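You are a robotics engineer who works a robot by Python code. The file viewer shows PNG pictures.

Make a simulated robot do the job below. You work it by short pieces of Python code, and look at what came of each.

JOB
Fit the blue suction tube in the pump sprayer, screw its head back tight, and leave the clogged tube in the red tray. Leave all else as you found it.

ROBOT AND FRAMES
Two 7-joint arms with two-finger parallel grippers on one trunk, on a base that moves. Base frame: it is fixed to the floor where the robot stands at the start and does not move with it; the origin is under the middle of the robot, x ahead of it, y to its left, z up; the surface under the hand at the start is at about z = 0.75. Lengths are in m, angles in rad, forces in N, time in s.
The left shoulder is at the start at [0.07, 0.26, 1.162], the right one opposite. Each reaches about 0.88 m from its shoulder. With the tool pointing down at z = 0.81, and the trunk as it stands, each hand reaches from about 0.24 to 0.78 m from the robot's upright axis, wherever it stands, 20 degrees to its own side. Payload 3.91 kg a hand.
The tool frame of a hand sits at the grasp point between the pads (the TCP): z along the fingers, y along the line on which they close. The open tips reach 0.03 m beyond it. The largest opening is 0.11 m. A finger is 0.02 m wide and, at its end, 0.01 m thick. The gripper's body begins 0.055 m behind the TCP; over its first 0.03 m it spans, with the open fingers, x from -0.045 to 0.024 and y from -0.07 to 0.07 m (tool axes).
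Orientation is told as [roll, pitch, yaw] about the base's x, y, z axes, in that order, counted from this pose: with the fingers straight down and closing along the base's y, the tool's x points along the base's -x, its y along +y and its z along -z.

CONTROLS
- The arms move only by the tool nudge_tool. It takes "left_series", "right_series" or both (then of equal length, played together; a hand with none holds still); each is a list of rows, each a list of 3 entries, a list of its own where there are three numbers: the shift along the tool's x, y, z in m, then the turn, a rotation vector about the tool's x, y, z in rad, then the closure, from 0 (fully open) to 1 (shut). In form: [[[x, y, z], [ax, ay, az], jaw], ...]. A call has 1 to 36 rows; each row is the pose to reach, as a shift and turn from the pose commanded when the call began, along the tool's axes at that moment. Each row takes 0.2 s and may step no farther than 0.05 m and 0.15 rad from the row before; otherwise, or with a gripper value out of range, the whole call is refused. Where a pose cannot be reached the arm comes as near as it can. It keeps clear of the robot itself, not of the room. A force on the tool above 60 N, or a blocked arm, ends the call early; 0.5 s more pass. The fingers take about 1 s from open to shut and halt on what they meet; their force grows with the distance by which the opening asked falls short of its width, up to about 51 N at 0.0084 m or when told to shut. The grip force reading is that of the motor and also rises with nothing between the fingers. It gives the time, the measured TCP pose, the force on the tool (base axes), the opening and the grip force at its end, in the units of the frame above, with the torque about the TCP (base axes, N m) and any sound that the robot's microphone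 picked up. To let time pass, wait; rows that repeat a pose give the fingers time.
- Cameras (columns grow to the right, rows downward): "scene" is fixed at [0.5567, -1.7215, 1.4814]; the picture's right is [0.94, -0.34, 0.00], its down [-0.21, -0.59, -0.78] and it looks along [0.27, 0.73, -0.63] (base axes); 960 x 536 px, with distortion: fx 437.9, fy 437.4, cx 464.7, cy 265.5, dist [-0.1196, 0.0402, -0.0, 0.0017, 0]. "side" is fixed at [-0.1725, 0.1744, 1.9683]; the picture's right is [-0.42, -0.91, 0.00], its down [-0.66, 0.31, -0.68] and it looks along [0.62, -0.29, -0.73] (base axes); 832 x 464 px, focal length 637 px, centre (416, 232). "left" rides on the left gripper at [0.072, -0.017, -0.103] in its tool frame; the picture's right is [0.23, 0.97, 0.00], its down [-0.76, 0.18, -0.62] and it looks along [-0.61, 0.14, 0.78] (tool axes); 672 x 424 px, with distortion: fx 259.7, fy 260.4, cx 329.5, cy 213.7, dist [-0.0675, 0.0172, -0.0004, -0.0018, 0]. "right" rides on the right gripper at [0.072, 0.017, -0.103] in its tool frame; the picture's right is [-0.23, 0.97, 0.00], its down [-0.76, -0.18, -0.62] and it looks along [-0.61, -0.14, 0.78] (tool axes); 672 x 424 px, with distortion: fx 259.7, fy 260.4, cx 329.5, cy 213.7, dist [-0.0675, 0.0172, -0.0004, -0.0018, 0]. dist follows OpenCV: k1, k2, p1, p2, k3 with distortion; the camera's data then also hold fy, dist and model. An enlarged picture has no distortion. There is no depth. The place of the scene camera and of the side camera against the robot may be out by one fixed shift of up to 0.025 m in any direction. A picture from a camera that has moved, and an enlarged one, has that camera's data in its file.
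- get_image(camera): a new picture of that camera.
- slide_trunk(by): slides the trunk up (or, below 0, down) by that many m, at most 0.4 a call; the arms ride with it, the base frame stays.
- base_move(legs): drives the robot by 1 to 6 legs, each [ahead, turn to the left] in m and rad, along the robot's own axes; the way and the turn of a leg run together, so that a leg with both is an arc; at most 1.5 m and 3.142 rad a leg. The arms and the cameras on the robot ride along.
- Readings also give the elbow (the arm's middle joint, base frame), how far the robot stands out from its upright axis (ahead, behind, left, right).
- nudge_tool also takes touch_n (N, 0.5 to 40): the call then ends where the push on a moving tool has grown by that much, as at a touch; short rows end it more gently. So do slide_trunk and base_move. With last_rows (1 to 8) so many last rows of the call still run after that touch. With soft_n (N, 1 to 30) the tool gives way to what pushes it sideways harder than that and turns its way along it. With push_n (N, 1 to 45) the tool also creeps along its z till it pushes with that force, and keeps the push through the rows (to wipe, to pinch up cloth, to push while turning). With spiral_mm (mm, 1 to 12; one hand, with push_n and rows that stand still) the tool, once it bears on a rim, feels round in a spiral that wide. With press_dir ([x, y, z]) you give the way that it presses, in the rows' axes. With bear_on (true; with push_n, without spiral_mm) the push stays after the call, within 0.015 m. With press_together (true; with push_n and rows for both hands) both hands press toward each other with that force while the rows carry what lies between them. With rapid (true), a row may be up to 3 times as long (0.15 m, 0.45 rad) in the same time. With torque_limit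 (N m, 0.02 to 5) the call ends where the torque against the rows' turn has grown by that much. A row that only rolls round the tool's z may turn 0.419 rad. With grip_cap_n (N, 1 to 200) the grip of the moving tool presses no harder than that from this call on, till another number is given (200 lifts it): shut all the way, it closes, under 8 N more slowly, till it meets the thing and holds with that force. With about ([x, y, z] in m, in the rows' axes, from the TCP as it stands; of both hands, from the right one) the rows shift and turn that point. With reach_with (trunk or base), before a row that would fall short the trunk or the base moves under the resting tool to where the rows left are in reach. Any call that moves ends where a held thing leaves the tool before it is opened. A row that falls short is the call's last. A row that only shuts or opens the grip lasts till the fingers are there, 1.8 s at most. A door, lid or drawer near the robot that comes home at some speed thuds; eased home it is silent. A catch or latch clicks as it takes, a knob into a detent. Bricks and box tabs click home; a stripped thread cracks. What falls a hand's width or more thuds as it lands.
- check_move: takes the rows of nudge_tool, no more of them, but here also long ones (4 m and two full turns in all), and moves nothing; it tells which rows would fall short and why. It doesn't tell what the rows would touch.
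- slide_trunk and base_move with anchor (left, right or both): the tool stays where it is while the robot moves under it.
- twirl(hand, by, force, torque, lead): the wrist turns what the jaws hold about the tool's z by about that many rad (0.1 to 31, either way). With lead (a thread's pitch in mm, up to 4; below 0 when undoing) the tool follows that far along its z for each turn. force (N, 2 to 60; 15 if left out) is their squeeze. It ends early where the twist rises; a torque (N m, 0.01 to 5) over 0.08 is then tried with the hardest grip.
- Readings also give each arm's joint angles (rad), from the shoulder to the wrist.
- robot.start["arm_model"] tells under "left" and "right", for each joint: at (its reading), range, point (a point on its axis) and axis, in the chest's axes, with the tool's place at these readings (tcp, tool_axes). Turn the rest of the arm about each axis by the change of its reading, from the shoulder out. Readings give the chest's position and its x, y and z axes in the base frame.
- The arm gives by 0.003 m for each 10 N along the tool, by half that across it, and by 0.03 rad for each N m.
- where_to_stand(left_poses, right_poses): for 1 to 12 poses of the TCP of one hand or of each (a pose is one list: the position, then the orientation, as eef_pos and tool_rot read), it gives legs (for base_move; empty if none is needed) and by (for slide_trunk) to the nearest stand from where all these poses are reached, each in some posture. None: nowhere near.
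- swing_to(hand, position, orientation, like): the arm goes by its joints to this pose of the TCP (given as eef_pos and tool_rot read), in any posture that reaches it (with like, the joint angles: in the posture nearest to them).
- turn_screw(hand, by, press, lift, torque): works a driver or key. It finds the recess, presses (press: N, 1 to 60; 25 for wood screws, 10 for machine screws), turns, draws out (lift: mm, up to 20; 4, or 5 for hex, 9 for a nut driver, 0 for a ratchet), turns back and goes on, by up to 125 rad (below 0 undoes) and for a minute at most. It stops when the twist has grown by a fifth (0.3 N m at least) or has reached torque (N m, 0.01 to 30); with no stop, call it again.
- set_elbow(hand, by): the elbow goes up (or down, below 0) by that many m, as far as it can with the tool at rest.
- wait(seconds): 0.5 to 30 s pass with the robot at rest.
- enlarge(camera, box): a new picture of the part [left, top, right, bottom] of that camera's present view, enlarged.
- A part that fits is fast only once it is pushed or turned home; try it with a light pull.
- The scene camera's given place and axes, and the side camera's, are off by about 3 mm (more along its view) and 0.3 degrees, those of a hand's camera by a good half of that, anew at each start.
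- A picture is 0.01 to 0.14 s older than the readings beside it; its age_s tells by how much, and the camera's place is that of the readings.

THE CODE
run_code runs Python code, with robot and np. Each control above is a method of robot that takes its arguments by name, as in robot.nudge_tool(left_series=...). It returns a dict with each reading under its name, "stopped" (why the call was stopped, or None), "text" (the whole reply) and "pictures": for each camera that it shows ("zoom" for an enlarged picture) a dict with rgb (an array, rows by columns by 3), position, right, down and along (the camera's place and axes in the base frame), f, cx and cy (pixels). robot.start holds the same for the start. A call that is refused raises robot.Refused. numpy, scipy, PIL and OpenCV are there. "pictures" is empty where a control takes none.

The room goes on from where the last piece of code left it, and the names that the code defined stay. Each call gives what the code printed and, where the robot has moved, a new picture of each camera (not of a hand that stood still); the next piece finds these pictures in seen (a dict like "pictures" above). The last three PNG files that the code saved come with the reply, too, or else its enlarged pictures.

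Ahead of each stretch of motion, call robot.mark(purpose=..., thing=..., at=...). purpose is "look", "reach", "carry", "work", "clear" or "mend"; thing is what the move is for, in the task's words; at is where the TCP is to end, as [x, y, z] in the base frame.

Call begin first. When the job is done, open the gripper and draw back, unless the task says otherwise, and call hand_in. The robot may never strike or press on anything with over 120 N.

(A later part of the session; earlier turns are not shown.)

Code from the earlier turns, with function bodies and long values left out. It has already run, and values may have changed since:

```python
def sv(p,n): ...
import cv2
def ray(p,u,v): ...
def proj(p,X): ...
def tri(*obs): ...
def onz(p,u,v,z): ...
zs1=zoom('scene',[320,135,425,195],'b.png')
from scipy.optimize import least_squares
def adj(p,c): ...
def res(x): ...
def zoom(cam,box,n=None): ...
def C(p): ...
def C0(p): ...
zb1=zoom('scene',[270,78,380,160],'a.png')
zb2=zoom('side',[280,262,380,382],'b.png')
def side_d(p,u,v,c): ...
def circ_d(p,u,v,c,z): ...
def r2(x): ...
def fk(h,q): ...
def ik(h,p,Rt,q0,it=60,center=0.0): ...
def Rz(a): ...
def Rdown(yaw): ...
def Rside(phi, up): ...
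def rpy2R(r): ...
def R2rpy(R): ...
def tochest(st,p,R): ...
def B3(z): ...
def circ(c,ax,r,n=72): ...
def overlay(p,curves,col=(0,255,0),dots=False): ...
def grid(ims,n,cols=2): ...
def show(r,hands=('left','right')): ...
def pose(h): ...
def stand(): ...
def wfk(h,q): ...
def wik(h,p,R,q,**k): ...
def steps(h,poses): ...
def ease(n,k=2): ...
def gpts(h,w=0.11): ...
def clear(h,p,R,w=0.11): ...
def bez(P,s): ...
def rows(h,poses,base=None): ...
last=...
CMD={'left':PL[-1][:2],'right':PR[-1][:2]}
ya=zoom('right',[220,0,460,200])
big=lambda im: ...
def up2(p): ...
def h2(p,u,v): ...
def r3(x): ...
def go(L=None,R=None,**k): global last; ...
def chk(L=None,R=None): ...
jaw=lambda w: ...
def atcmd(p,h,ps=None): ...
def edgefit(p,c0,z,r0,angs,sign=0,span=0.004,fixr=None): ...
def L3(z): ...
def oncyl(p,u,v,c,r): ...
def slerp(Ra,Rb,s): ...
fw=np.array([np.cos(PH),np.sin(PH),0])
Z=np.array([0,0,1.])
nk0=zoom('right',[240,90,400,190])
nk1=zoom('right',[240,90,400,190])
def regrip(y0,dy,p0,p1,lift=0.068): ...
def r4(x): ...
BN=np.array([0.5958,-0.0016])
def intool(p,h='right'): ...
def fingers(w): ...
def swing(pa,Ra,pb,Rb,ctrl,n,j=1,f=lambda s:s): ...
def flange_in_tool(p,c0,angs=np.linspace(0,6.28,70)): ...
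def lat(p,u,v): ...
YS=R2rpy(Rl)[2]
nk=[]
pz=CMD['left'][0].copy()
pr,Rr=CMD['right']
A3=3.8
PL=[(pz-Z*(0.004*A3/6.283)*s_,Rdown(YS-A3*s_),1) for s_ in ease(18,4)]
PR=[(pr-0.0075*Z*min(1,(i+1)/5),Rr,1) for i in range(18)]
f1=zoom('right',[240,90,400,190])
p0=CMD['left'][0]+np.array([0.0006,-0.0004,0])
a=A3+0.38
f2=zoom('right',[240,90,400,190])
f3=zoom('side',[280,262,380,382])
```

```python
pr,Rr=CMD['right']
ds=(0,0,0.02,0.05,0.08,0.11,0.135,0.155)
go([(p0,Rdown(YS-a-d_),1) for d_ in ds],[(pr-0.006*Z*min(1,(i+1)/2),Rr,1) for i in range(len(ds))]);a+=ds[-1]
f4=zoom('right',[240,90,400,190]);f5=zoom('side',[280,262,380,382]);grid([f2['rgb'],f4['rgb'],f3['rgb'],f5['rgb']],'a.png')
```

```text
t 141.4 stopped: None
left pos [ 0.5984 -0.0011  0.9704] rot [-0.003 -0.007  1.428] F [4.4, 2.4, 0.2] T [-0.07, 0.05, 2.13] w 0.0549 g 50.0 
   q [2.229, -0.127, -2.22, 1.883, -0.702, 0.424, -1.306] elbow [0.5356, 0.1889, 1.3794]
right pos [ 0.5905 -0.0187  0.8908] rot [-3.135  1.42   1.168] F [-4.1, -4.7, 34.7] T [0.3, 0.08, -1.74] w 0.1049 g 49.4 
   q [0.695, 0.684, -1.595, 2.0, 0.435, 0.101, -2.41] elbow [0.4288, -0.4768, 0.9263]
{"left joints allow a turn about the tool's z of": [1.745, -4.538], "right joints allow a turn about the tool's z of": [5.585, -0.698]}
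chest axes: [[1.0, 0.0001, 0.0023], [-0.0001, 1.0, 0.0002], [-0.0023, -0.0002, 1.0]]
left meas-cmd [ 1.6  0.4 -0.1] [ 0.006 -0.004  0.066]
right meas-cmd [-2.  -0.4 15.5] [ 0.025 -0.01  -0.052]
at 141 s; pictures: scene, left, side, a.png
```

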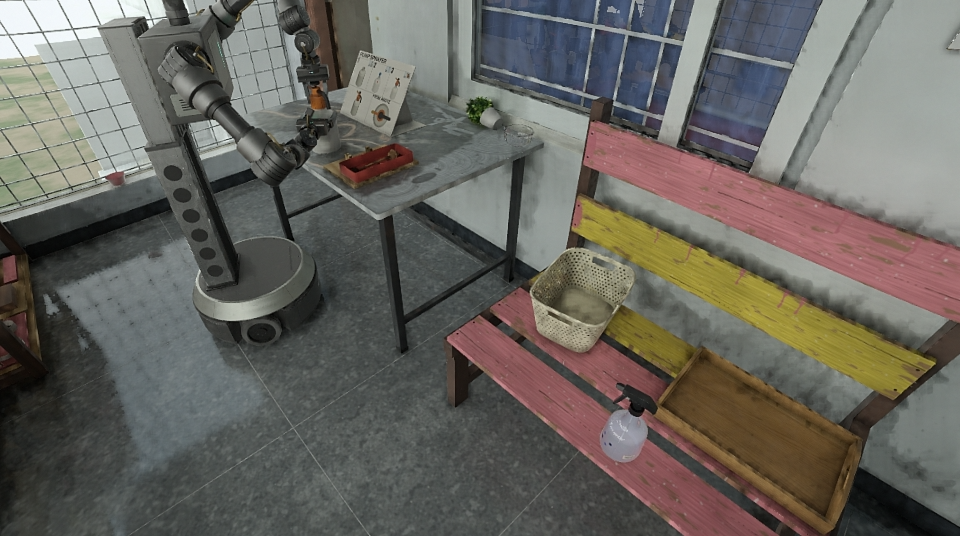

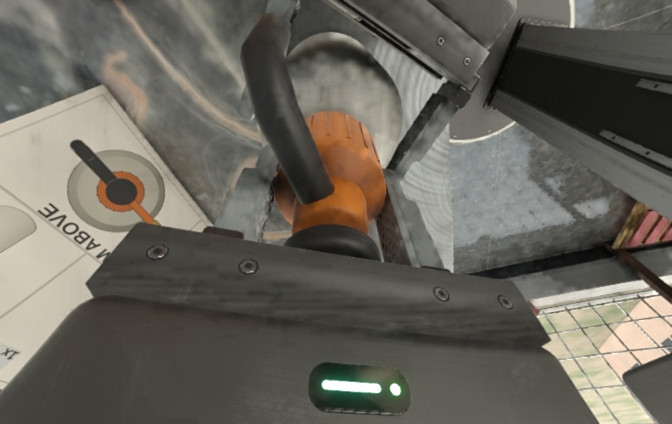

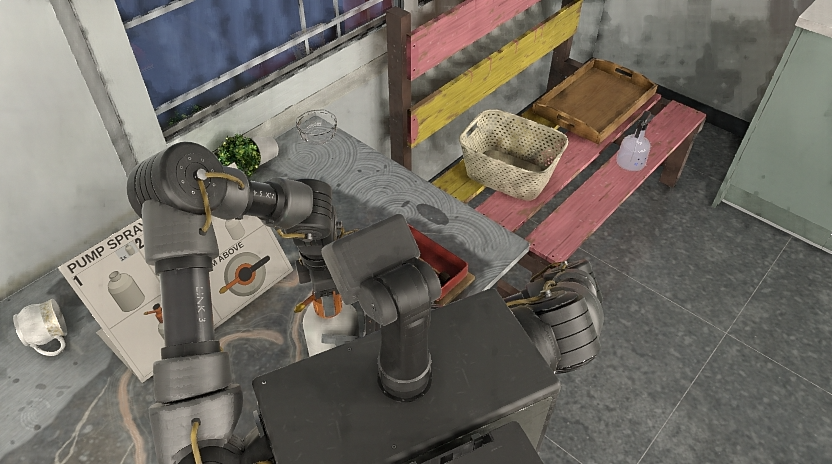

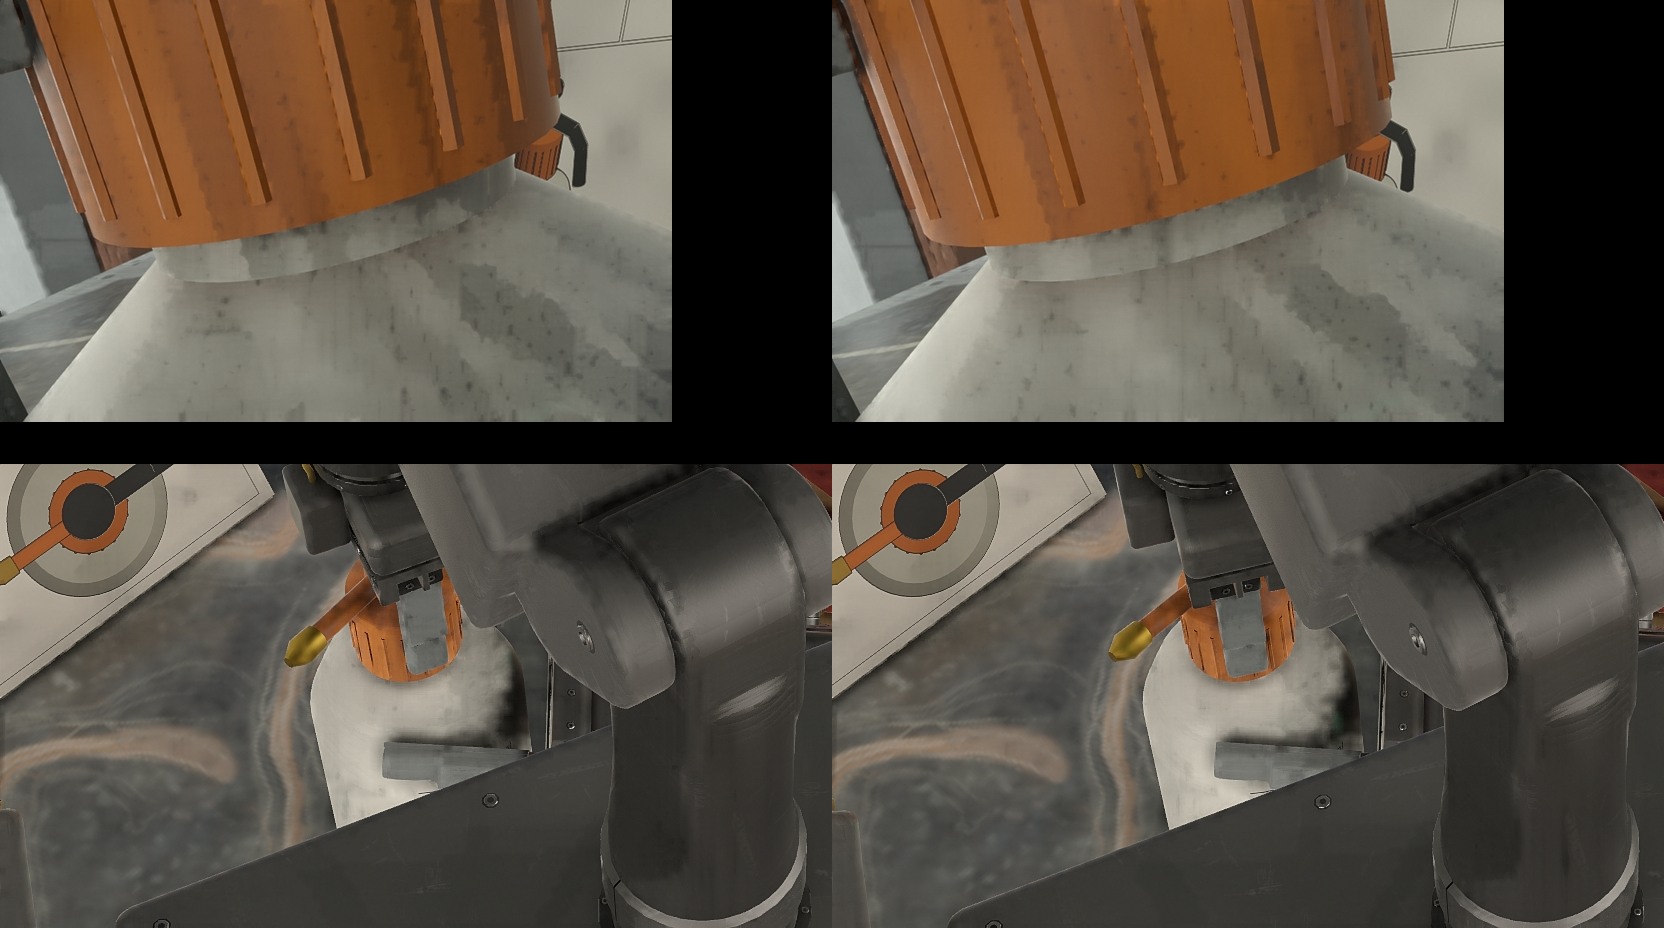

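```python
pl,Rl=CMD['left'];pr,Rr=CMD['right'];Ru=Rdown(YS-a+0.11);jl=jaw(0.085)
PL=[(pl,Rdown(YS-a+0.04),1),(pl,Rdown(YS-a+0.08),1),(pl,Ru,1),(pl,Ru,jl),(pl,Ru,jl),(pl,Ru,jl)]
PR=[(pr+dz*Z,Rr,1) for dz in(0.002,0.007,0.012)]+[(pr+0.0155*Z,Rr,1),(pr+0.016*Z,Rr,0),(pr+0.018*Z,Rr,0)]
pe=pr+0.035*Z-0.13*fw
for s_ in ease(11,3):
    PL.append((bez([pl,pl+0.13*Z,pl+0.14*Z,pl+np.array([0,0.07,0.15])],s_),Ru,jl*(1-s_)))
    PR.append((bez([pr+0.018*Z,pr+0.023*Z-0.01*fw,pr+0.022*Z-0.09*fw,pe],s_),Rr,0))
print(np.array([p for p,_,_ in PL[6:]])-pl)
robot.mark(purpose='clear',thing='pump sprayer',at=PL[-1][0].tolist())
if chk(PL,PR): go(PL,PR)
e1=zoom('scene',[270,78,380,160]);e2=zoom('side',[280,262,380,382]);grid([zb1['rgb'],e1['rgb'],zb2['rgb'],e2['rgb']],'a.png')
e3=zoom('scene',[320,135,425,195]);e4=zoom('right',[220,0,460,200]);grid([zs1['rgb'],e3['rgb'],ya['rgb'],e4['rgb']],'b.png')
```

```text
[[0.     0.     0.0118]
 [0.     0.0001 0.0335]
 [0.     0.0005 0.0613]
 [0.     0.0021 0.0904]
 [0.     0.0059 0.1118]
 [0.     0.0125 0.1268]
 [0.     0.0227 0.137 ]
 [0.     0.0375 0.1436]
 [0.     0.0521 0.1471]
 [0.     0.0636 0.1491]
 [0.     0.07   0.15  ]]
every row is in reach
t 146.0 stopped: None
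left pos [0.5964 0.0677 1.1201] rot [-0.006  0.002  1.472] F [0.8, -0.3, -0.4] T [0.02, 0.0, 0.0] w 0.1082 g 0.1 
   q [2.534, 0.113, -2.159, 1.946, -0.789, 0.728, -1.4] elbow [0.4605, 0.2773, 1.4689]
right pos [ 0.5487 -0.1387  0.9095] rot [-3.117  1.447  1.243] F [-0.5, -0.7, -0.7] T [0.01, -0.02, 0.01] w 0.1099 g 0.0 
   q [0.695, 1.056, -1.625, 2.166, 0.403, 0.319, -2.356] elbow [0.3676, -0.5728, 1.0041]
{"left joints allow a turn about the tool's z of": [1.745, -4.538], "right joints allow a turn about the tool's z of": [5.236, -0.524]}
chest axes: [[1.0, 0.0, -0.0001], [0.0, 1.0, 0.0002], [0.0001, -0.0002, 1.0]]
left meas-cmd [-0.4 -0.8 -0.4] [-0.003 -0.006 -0.   ]
right meas-cmd [ 0.7  1.8 -0.8] [0.001 0.002 0.005]
at 146 s; pictures: scene, right, left, side, a.png, b.png
```

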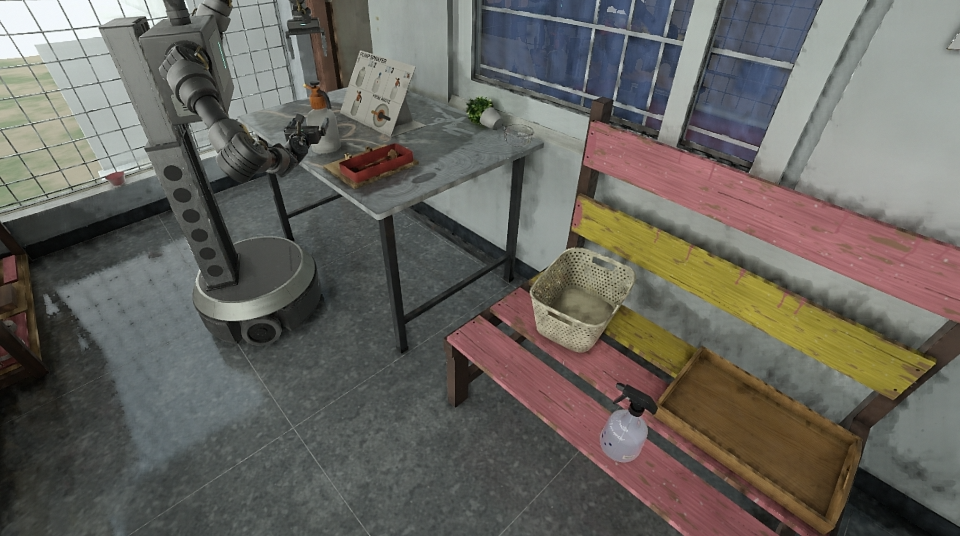

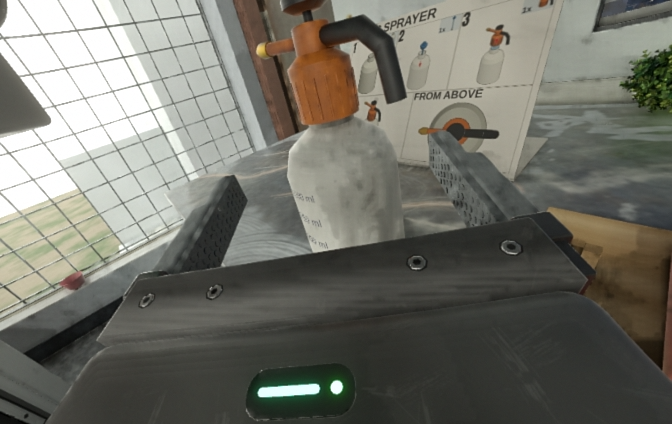

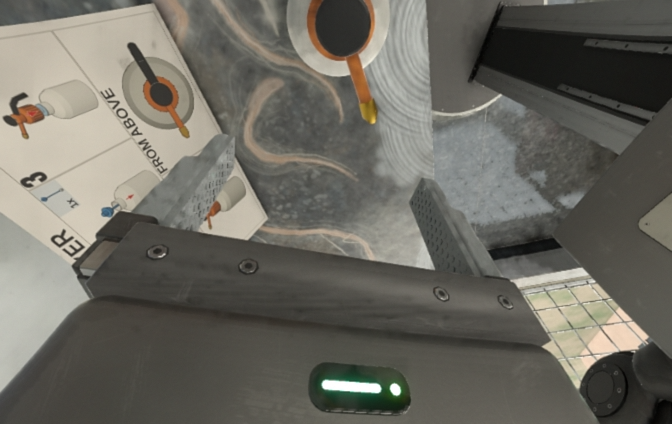

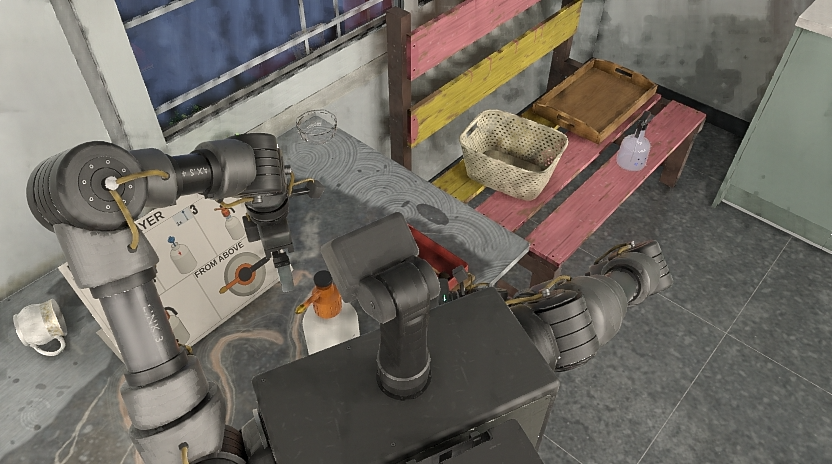

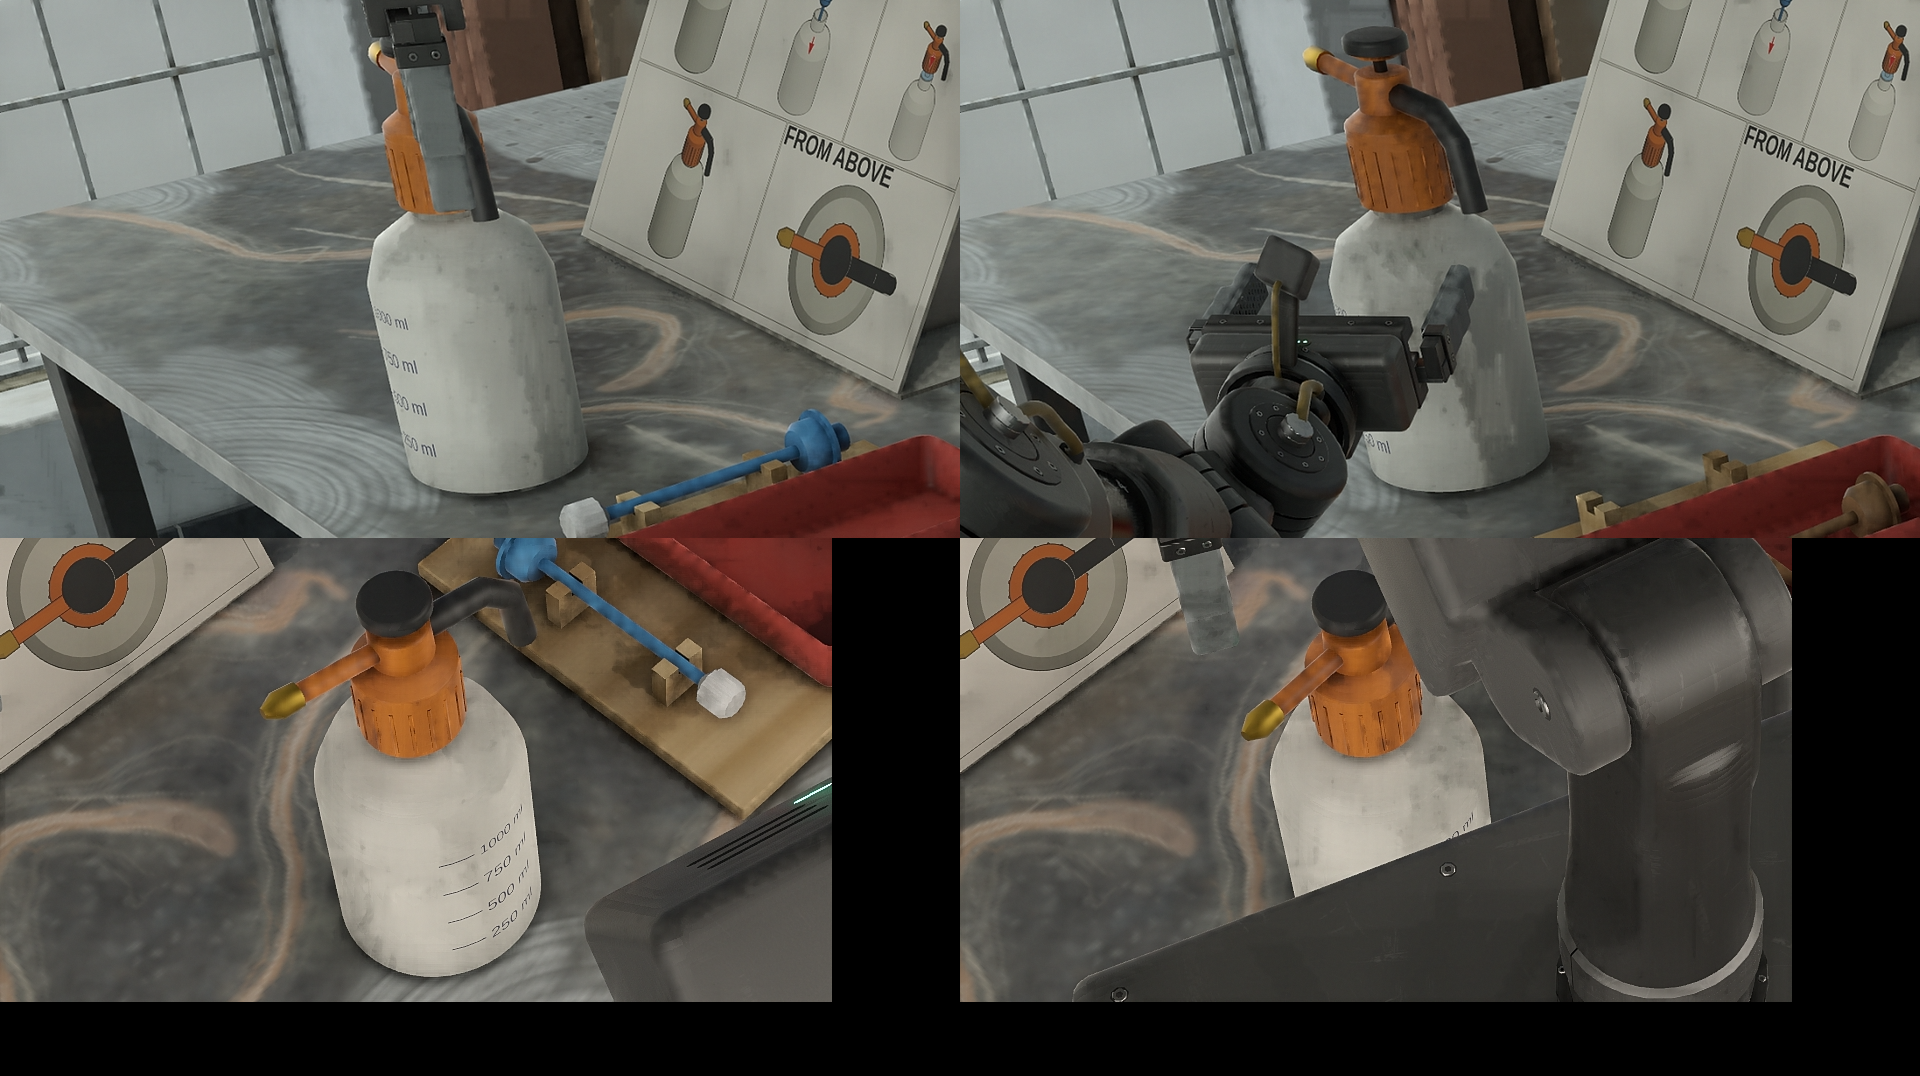

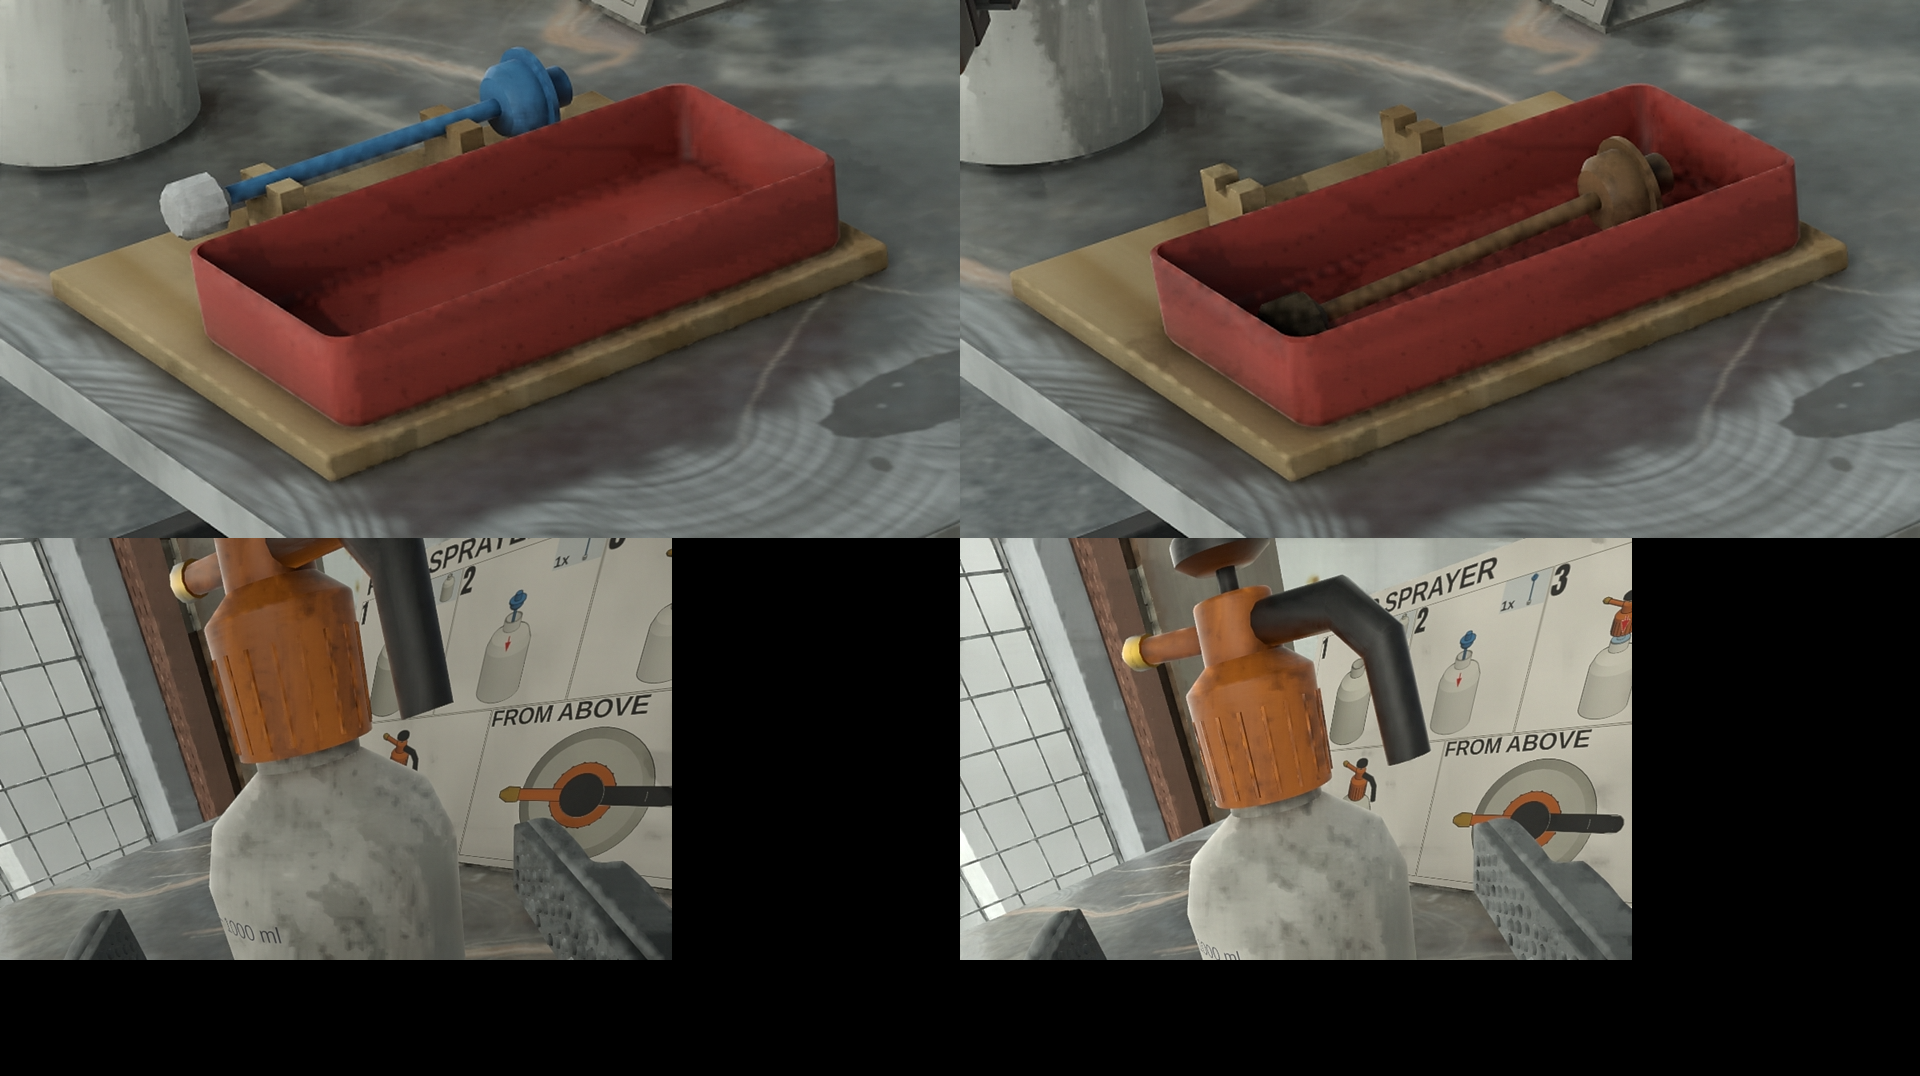

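```python
from scipy.ndimage import map_coordinates,gaussian_filter1d
def gapfit(p):
    im=p['rgb'].astype(float);chroma=(im[...,0]-im[...,2]);lum=im.mean(2)
    az=np.arctan2(*(p['position'][:2]-BN)[::-1])
    def scan(ch,c,r,zs,angs):
        out=[]
        for a_ in angs:
            uv=proj(p,np.c_[np.full(len(zs),c[0]+r*np.cos(a_)),np.full(len(zs),c[1]+r*np.sin(a_)),zs])
            out.append(map_coordinates(ch,[uv[:,1],uv[:,0]],order=1,mode='nearest'))
        return np.array(out)
    # outline of the collar's lower edge
    m=((im[...,0]-im[...,2])/(im.sum(2)+1)>0.13).astype(np.uint8);n,lab,st,_=cv2.connectedComponentsWithStats(cv2.morphologyEx(m,cv2.MORPH_OPEN,np.ones((9,9))));m=lab==1+st[1:,4].argmax()
    pts=[]
    for u in range(110,540,4):
        v=np.nonzero(m[:,u])[0].max();g=-gaussian_filter1d(chroma[v-8:v+9,u],1.0,order=1);k=g[3:-3].argmax()+3;w=g[k-2:k+3];pts.append((u,v-8+(w*np.arange(k-2,k+3)).sum()/w.sum()))
    s=least_squares(lambda x:1000*np.array([circ_d(p,u,v,x[:2],x[2])-0.0278 for u,v in pts]+[3*(side_d(p,u,v,x[:2])-0.0222) for u,v in p['sil']]),[*BN,0.923],loss='cauchy',f_scale=0.15)
    c,zc=s.x[:2],s.x[2]
    zs=zc+np.linspace(-0.013,0.002,301);angs=az+np.linspace(-1.15,1.15,400)
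    U=scan(lum,c,0.0222,zs,angs);G=np.abs(gaussian_filter1d(U,2,axis=1,order=1))
    sel=zs<zc-0.0045
    res=[round(1000*(zc-zs[sel][G[i:j].mean(0)[sel].argmax()]),2) for i,j in((0,400),(0,133),(133,266),(266,400))]
    return res,c,np.median(abs(s.fun)),np.repeat(np.clip((U.T[::-1]-60)*2,0,255).astype(np.uint8)[...,None],3,2)
nk0['sil']=[(146,238),(518,142)];nk1['sil']=[(143,228),(516,130)];f1['sil']=[(152,245),(516,152)];f2['sil']=[(155,255),(514,163)];f4['sil']=[(155,255),(514,165)]
ims=[]
for nme,p in(('undo 0.38 rad',nk0),('undo 4.32 rad',nk1),('0.77 Nm',f1),('1.89 Nm',f2),('2.13 Nm',f4)):
    r_,c,e,U=gapfit(p);print(nme,r_,c,round(e,3));ims.append(U)
grid(ims,'a.png',3)
n=onz(C0(e2),285,196,0.99);print('nozzle',np.degrees(np.arctan2(n[1]-BN[1],n[0]-BN[0])),'was',np.degrees(np.arctan2(*(onz(C0(zb2),263,174,0.99)[:2]-[0.594,-0.0028])[::-1])),'bottle',oncyl(C0(e1),430,448,np.array([0.5958,-0.002]),0.0565))
```

```text
undo 0.38 rad [np.float64(6.05), np.float64(6.05), np.float64(6.1), np.float64(6.05)] [ 0.5951 -0.0037] 0.041
undo 4.32 rad [np.float64(8.65), np.float64(8.65), np.float64(8.65), np.float64(8.65)] [ 0.5958 -0.0016] 0.047
0.77 Nm [np.float64(6.1), np.float64(6.1), np.float64(6.1), np.float64(6.1)] [ 0.5972 -0.0028] 0.059
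1.89 Nm [np.float64(5.95), np.float64(6.0), np.float64(5.95), np.float64(5.9)] [ 0.5986 -0.0026] 0.047
2.13 Nm [np.float64(5.9), np.float64(5.9), np.float64(5.9), np.float64(5.85)] [ 0.5983 -0.0033] 0.051
nozzle 118.37131350700682 was 103.54379869872601 bottle (np.float64(-141.48088593688976), np.float64(0.7822916531640262))
at 146 s; pictures: a.png
```

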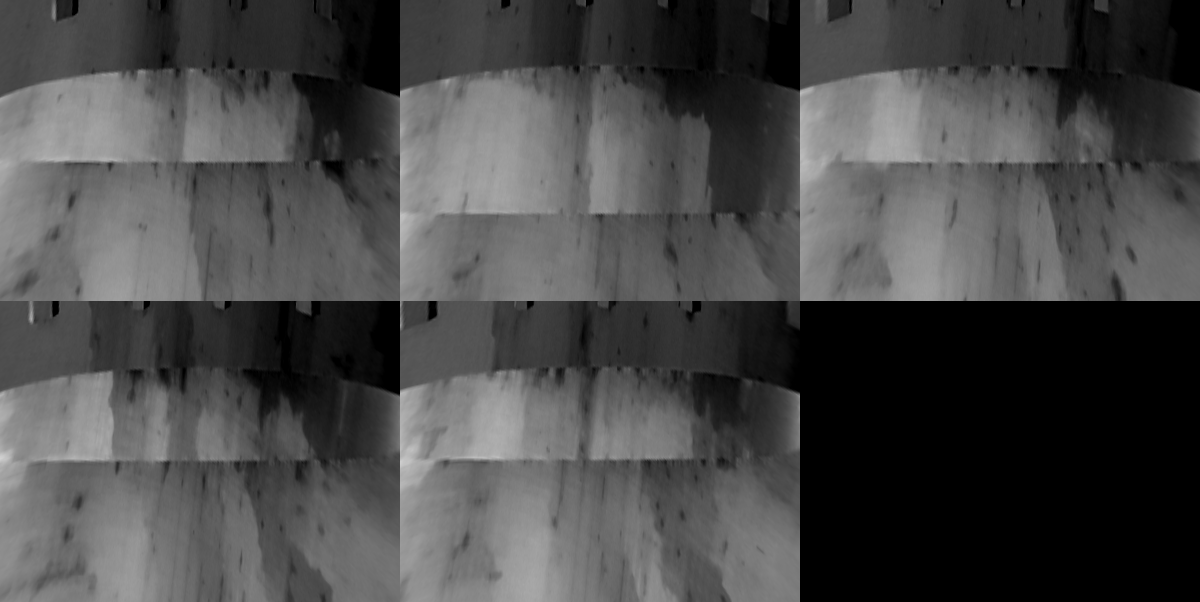

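Request:
hand_in()

```text
Handed in.
```

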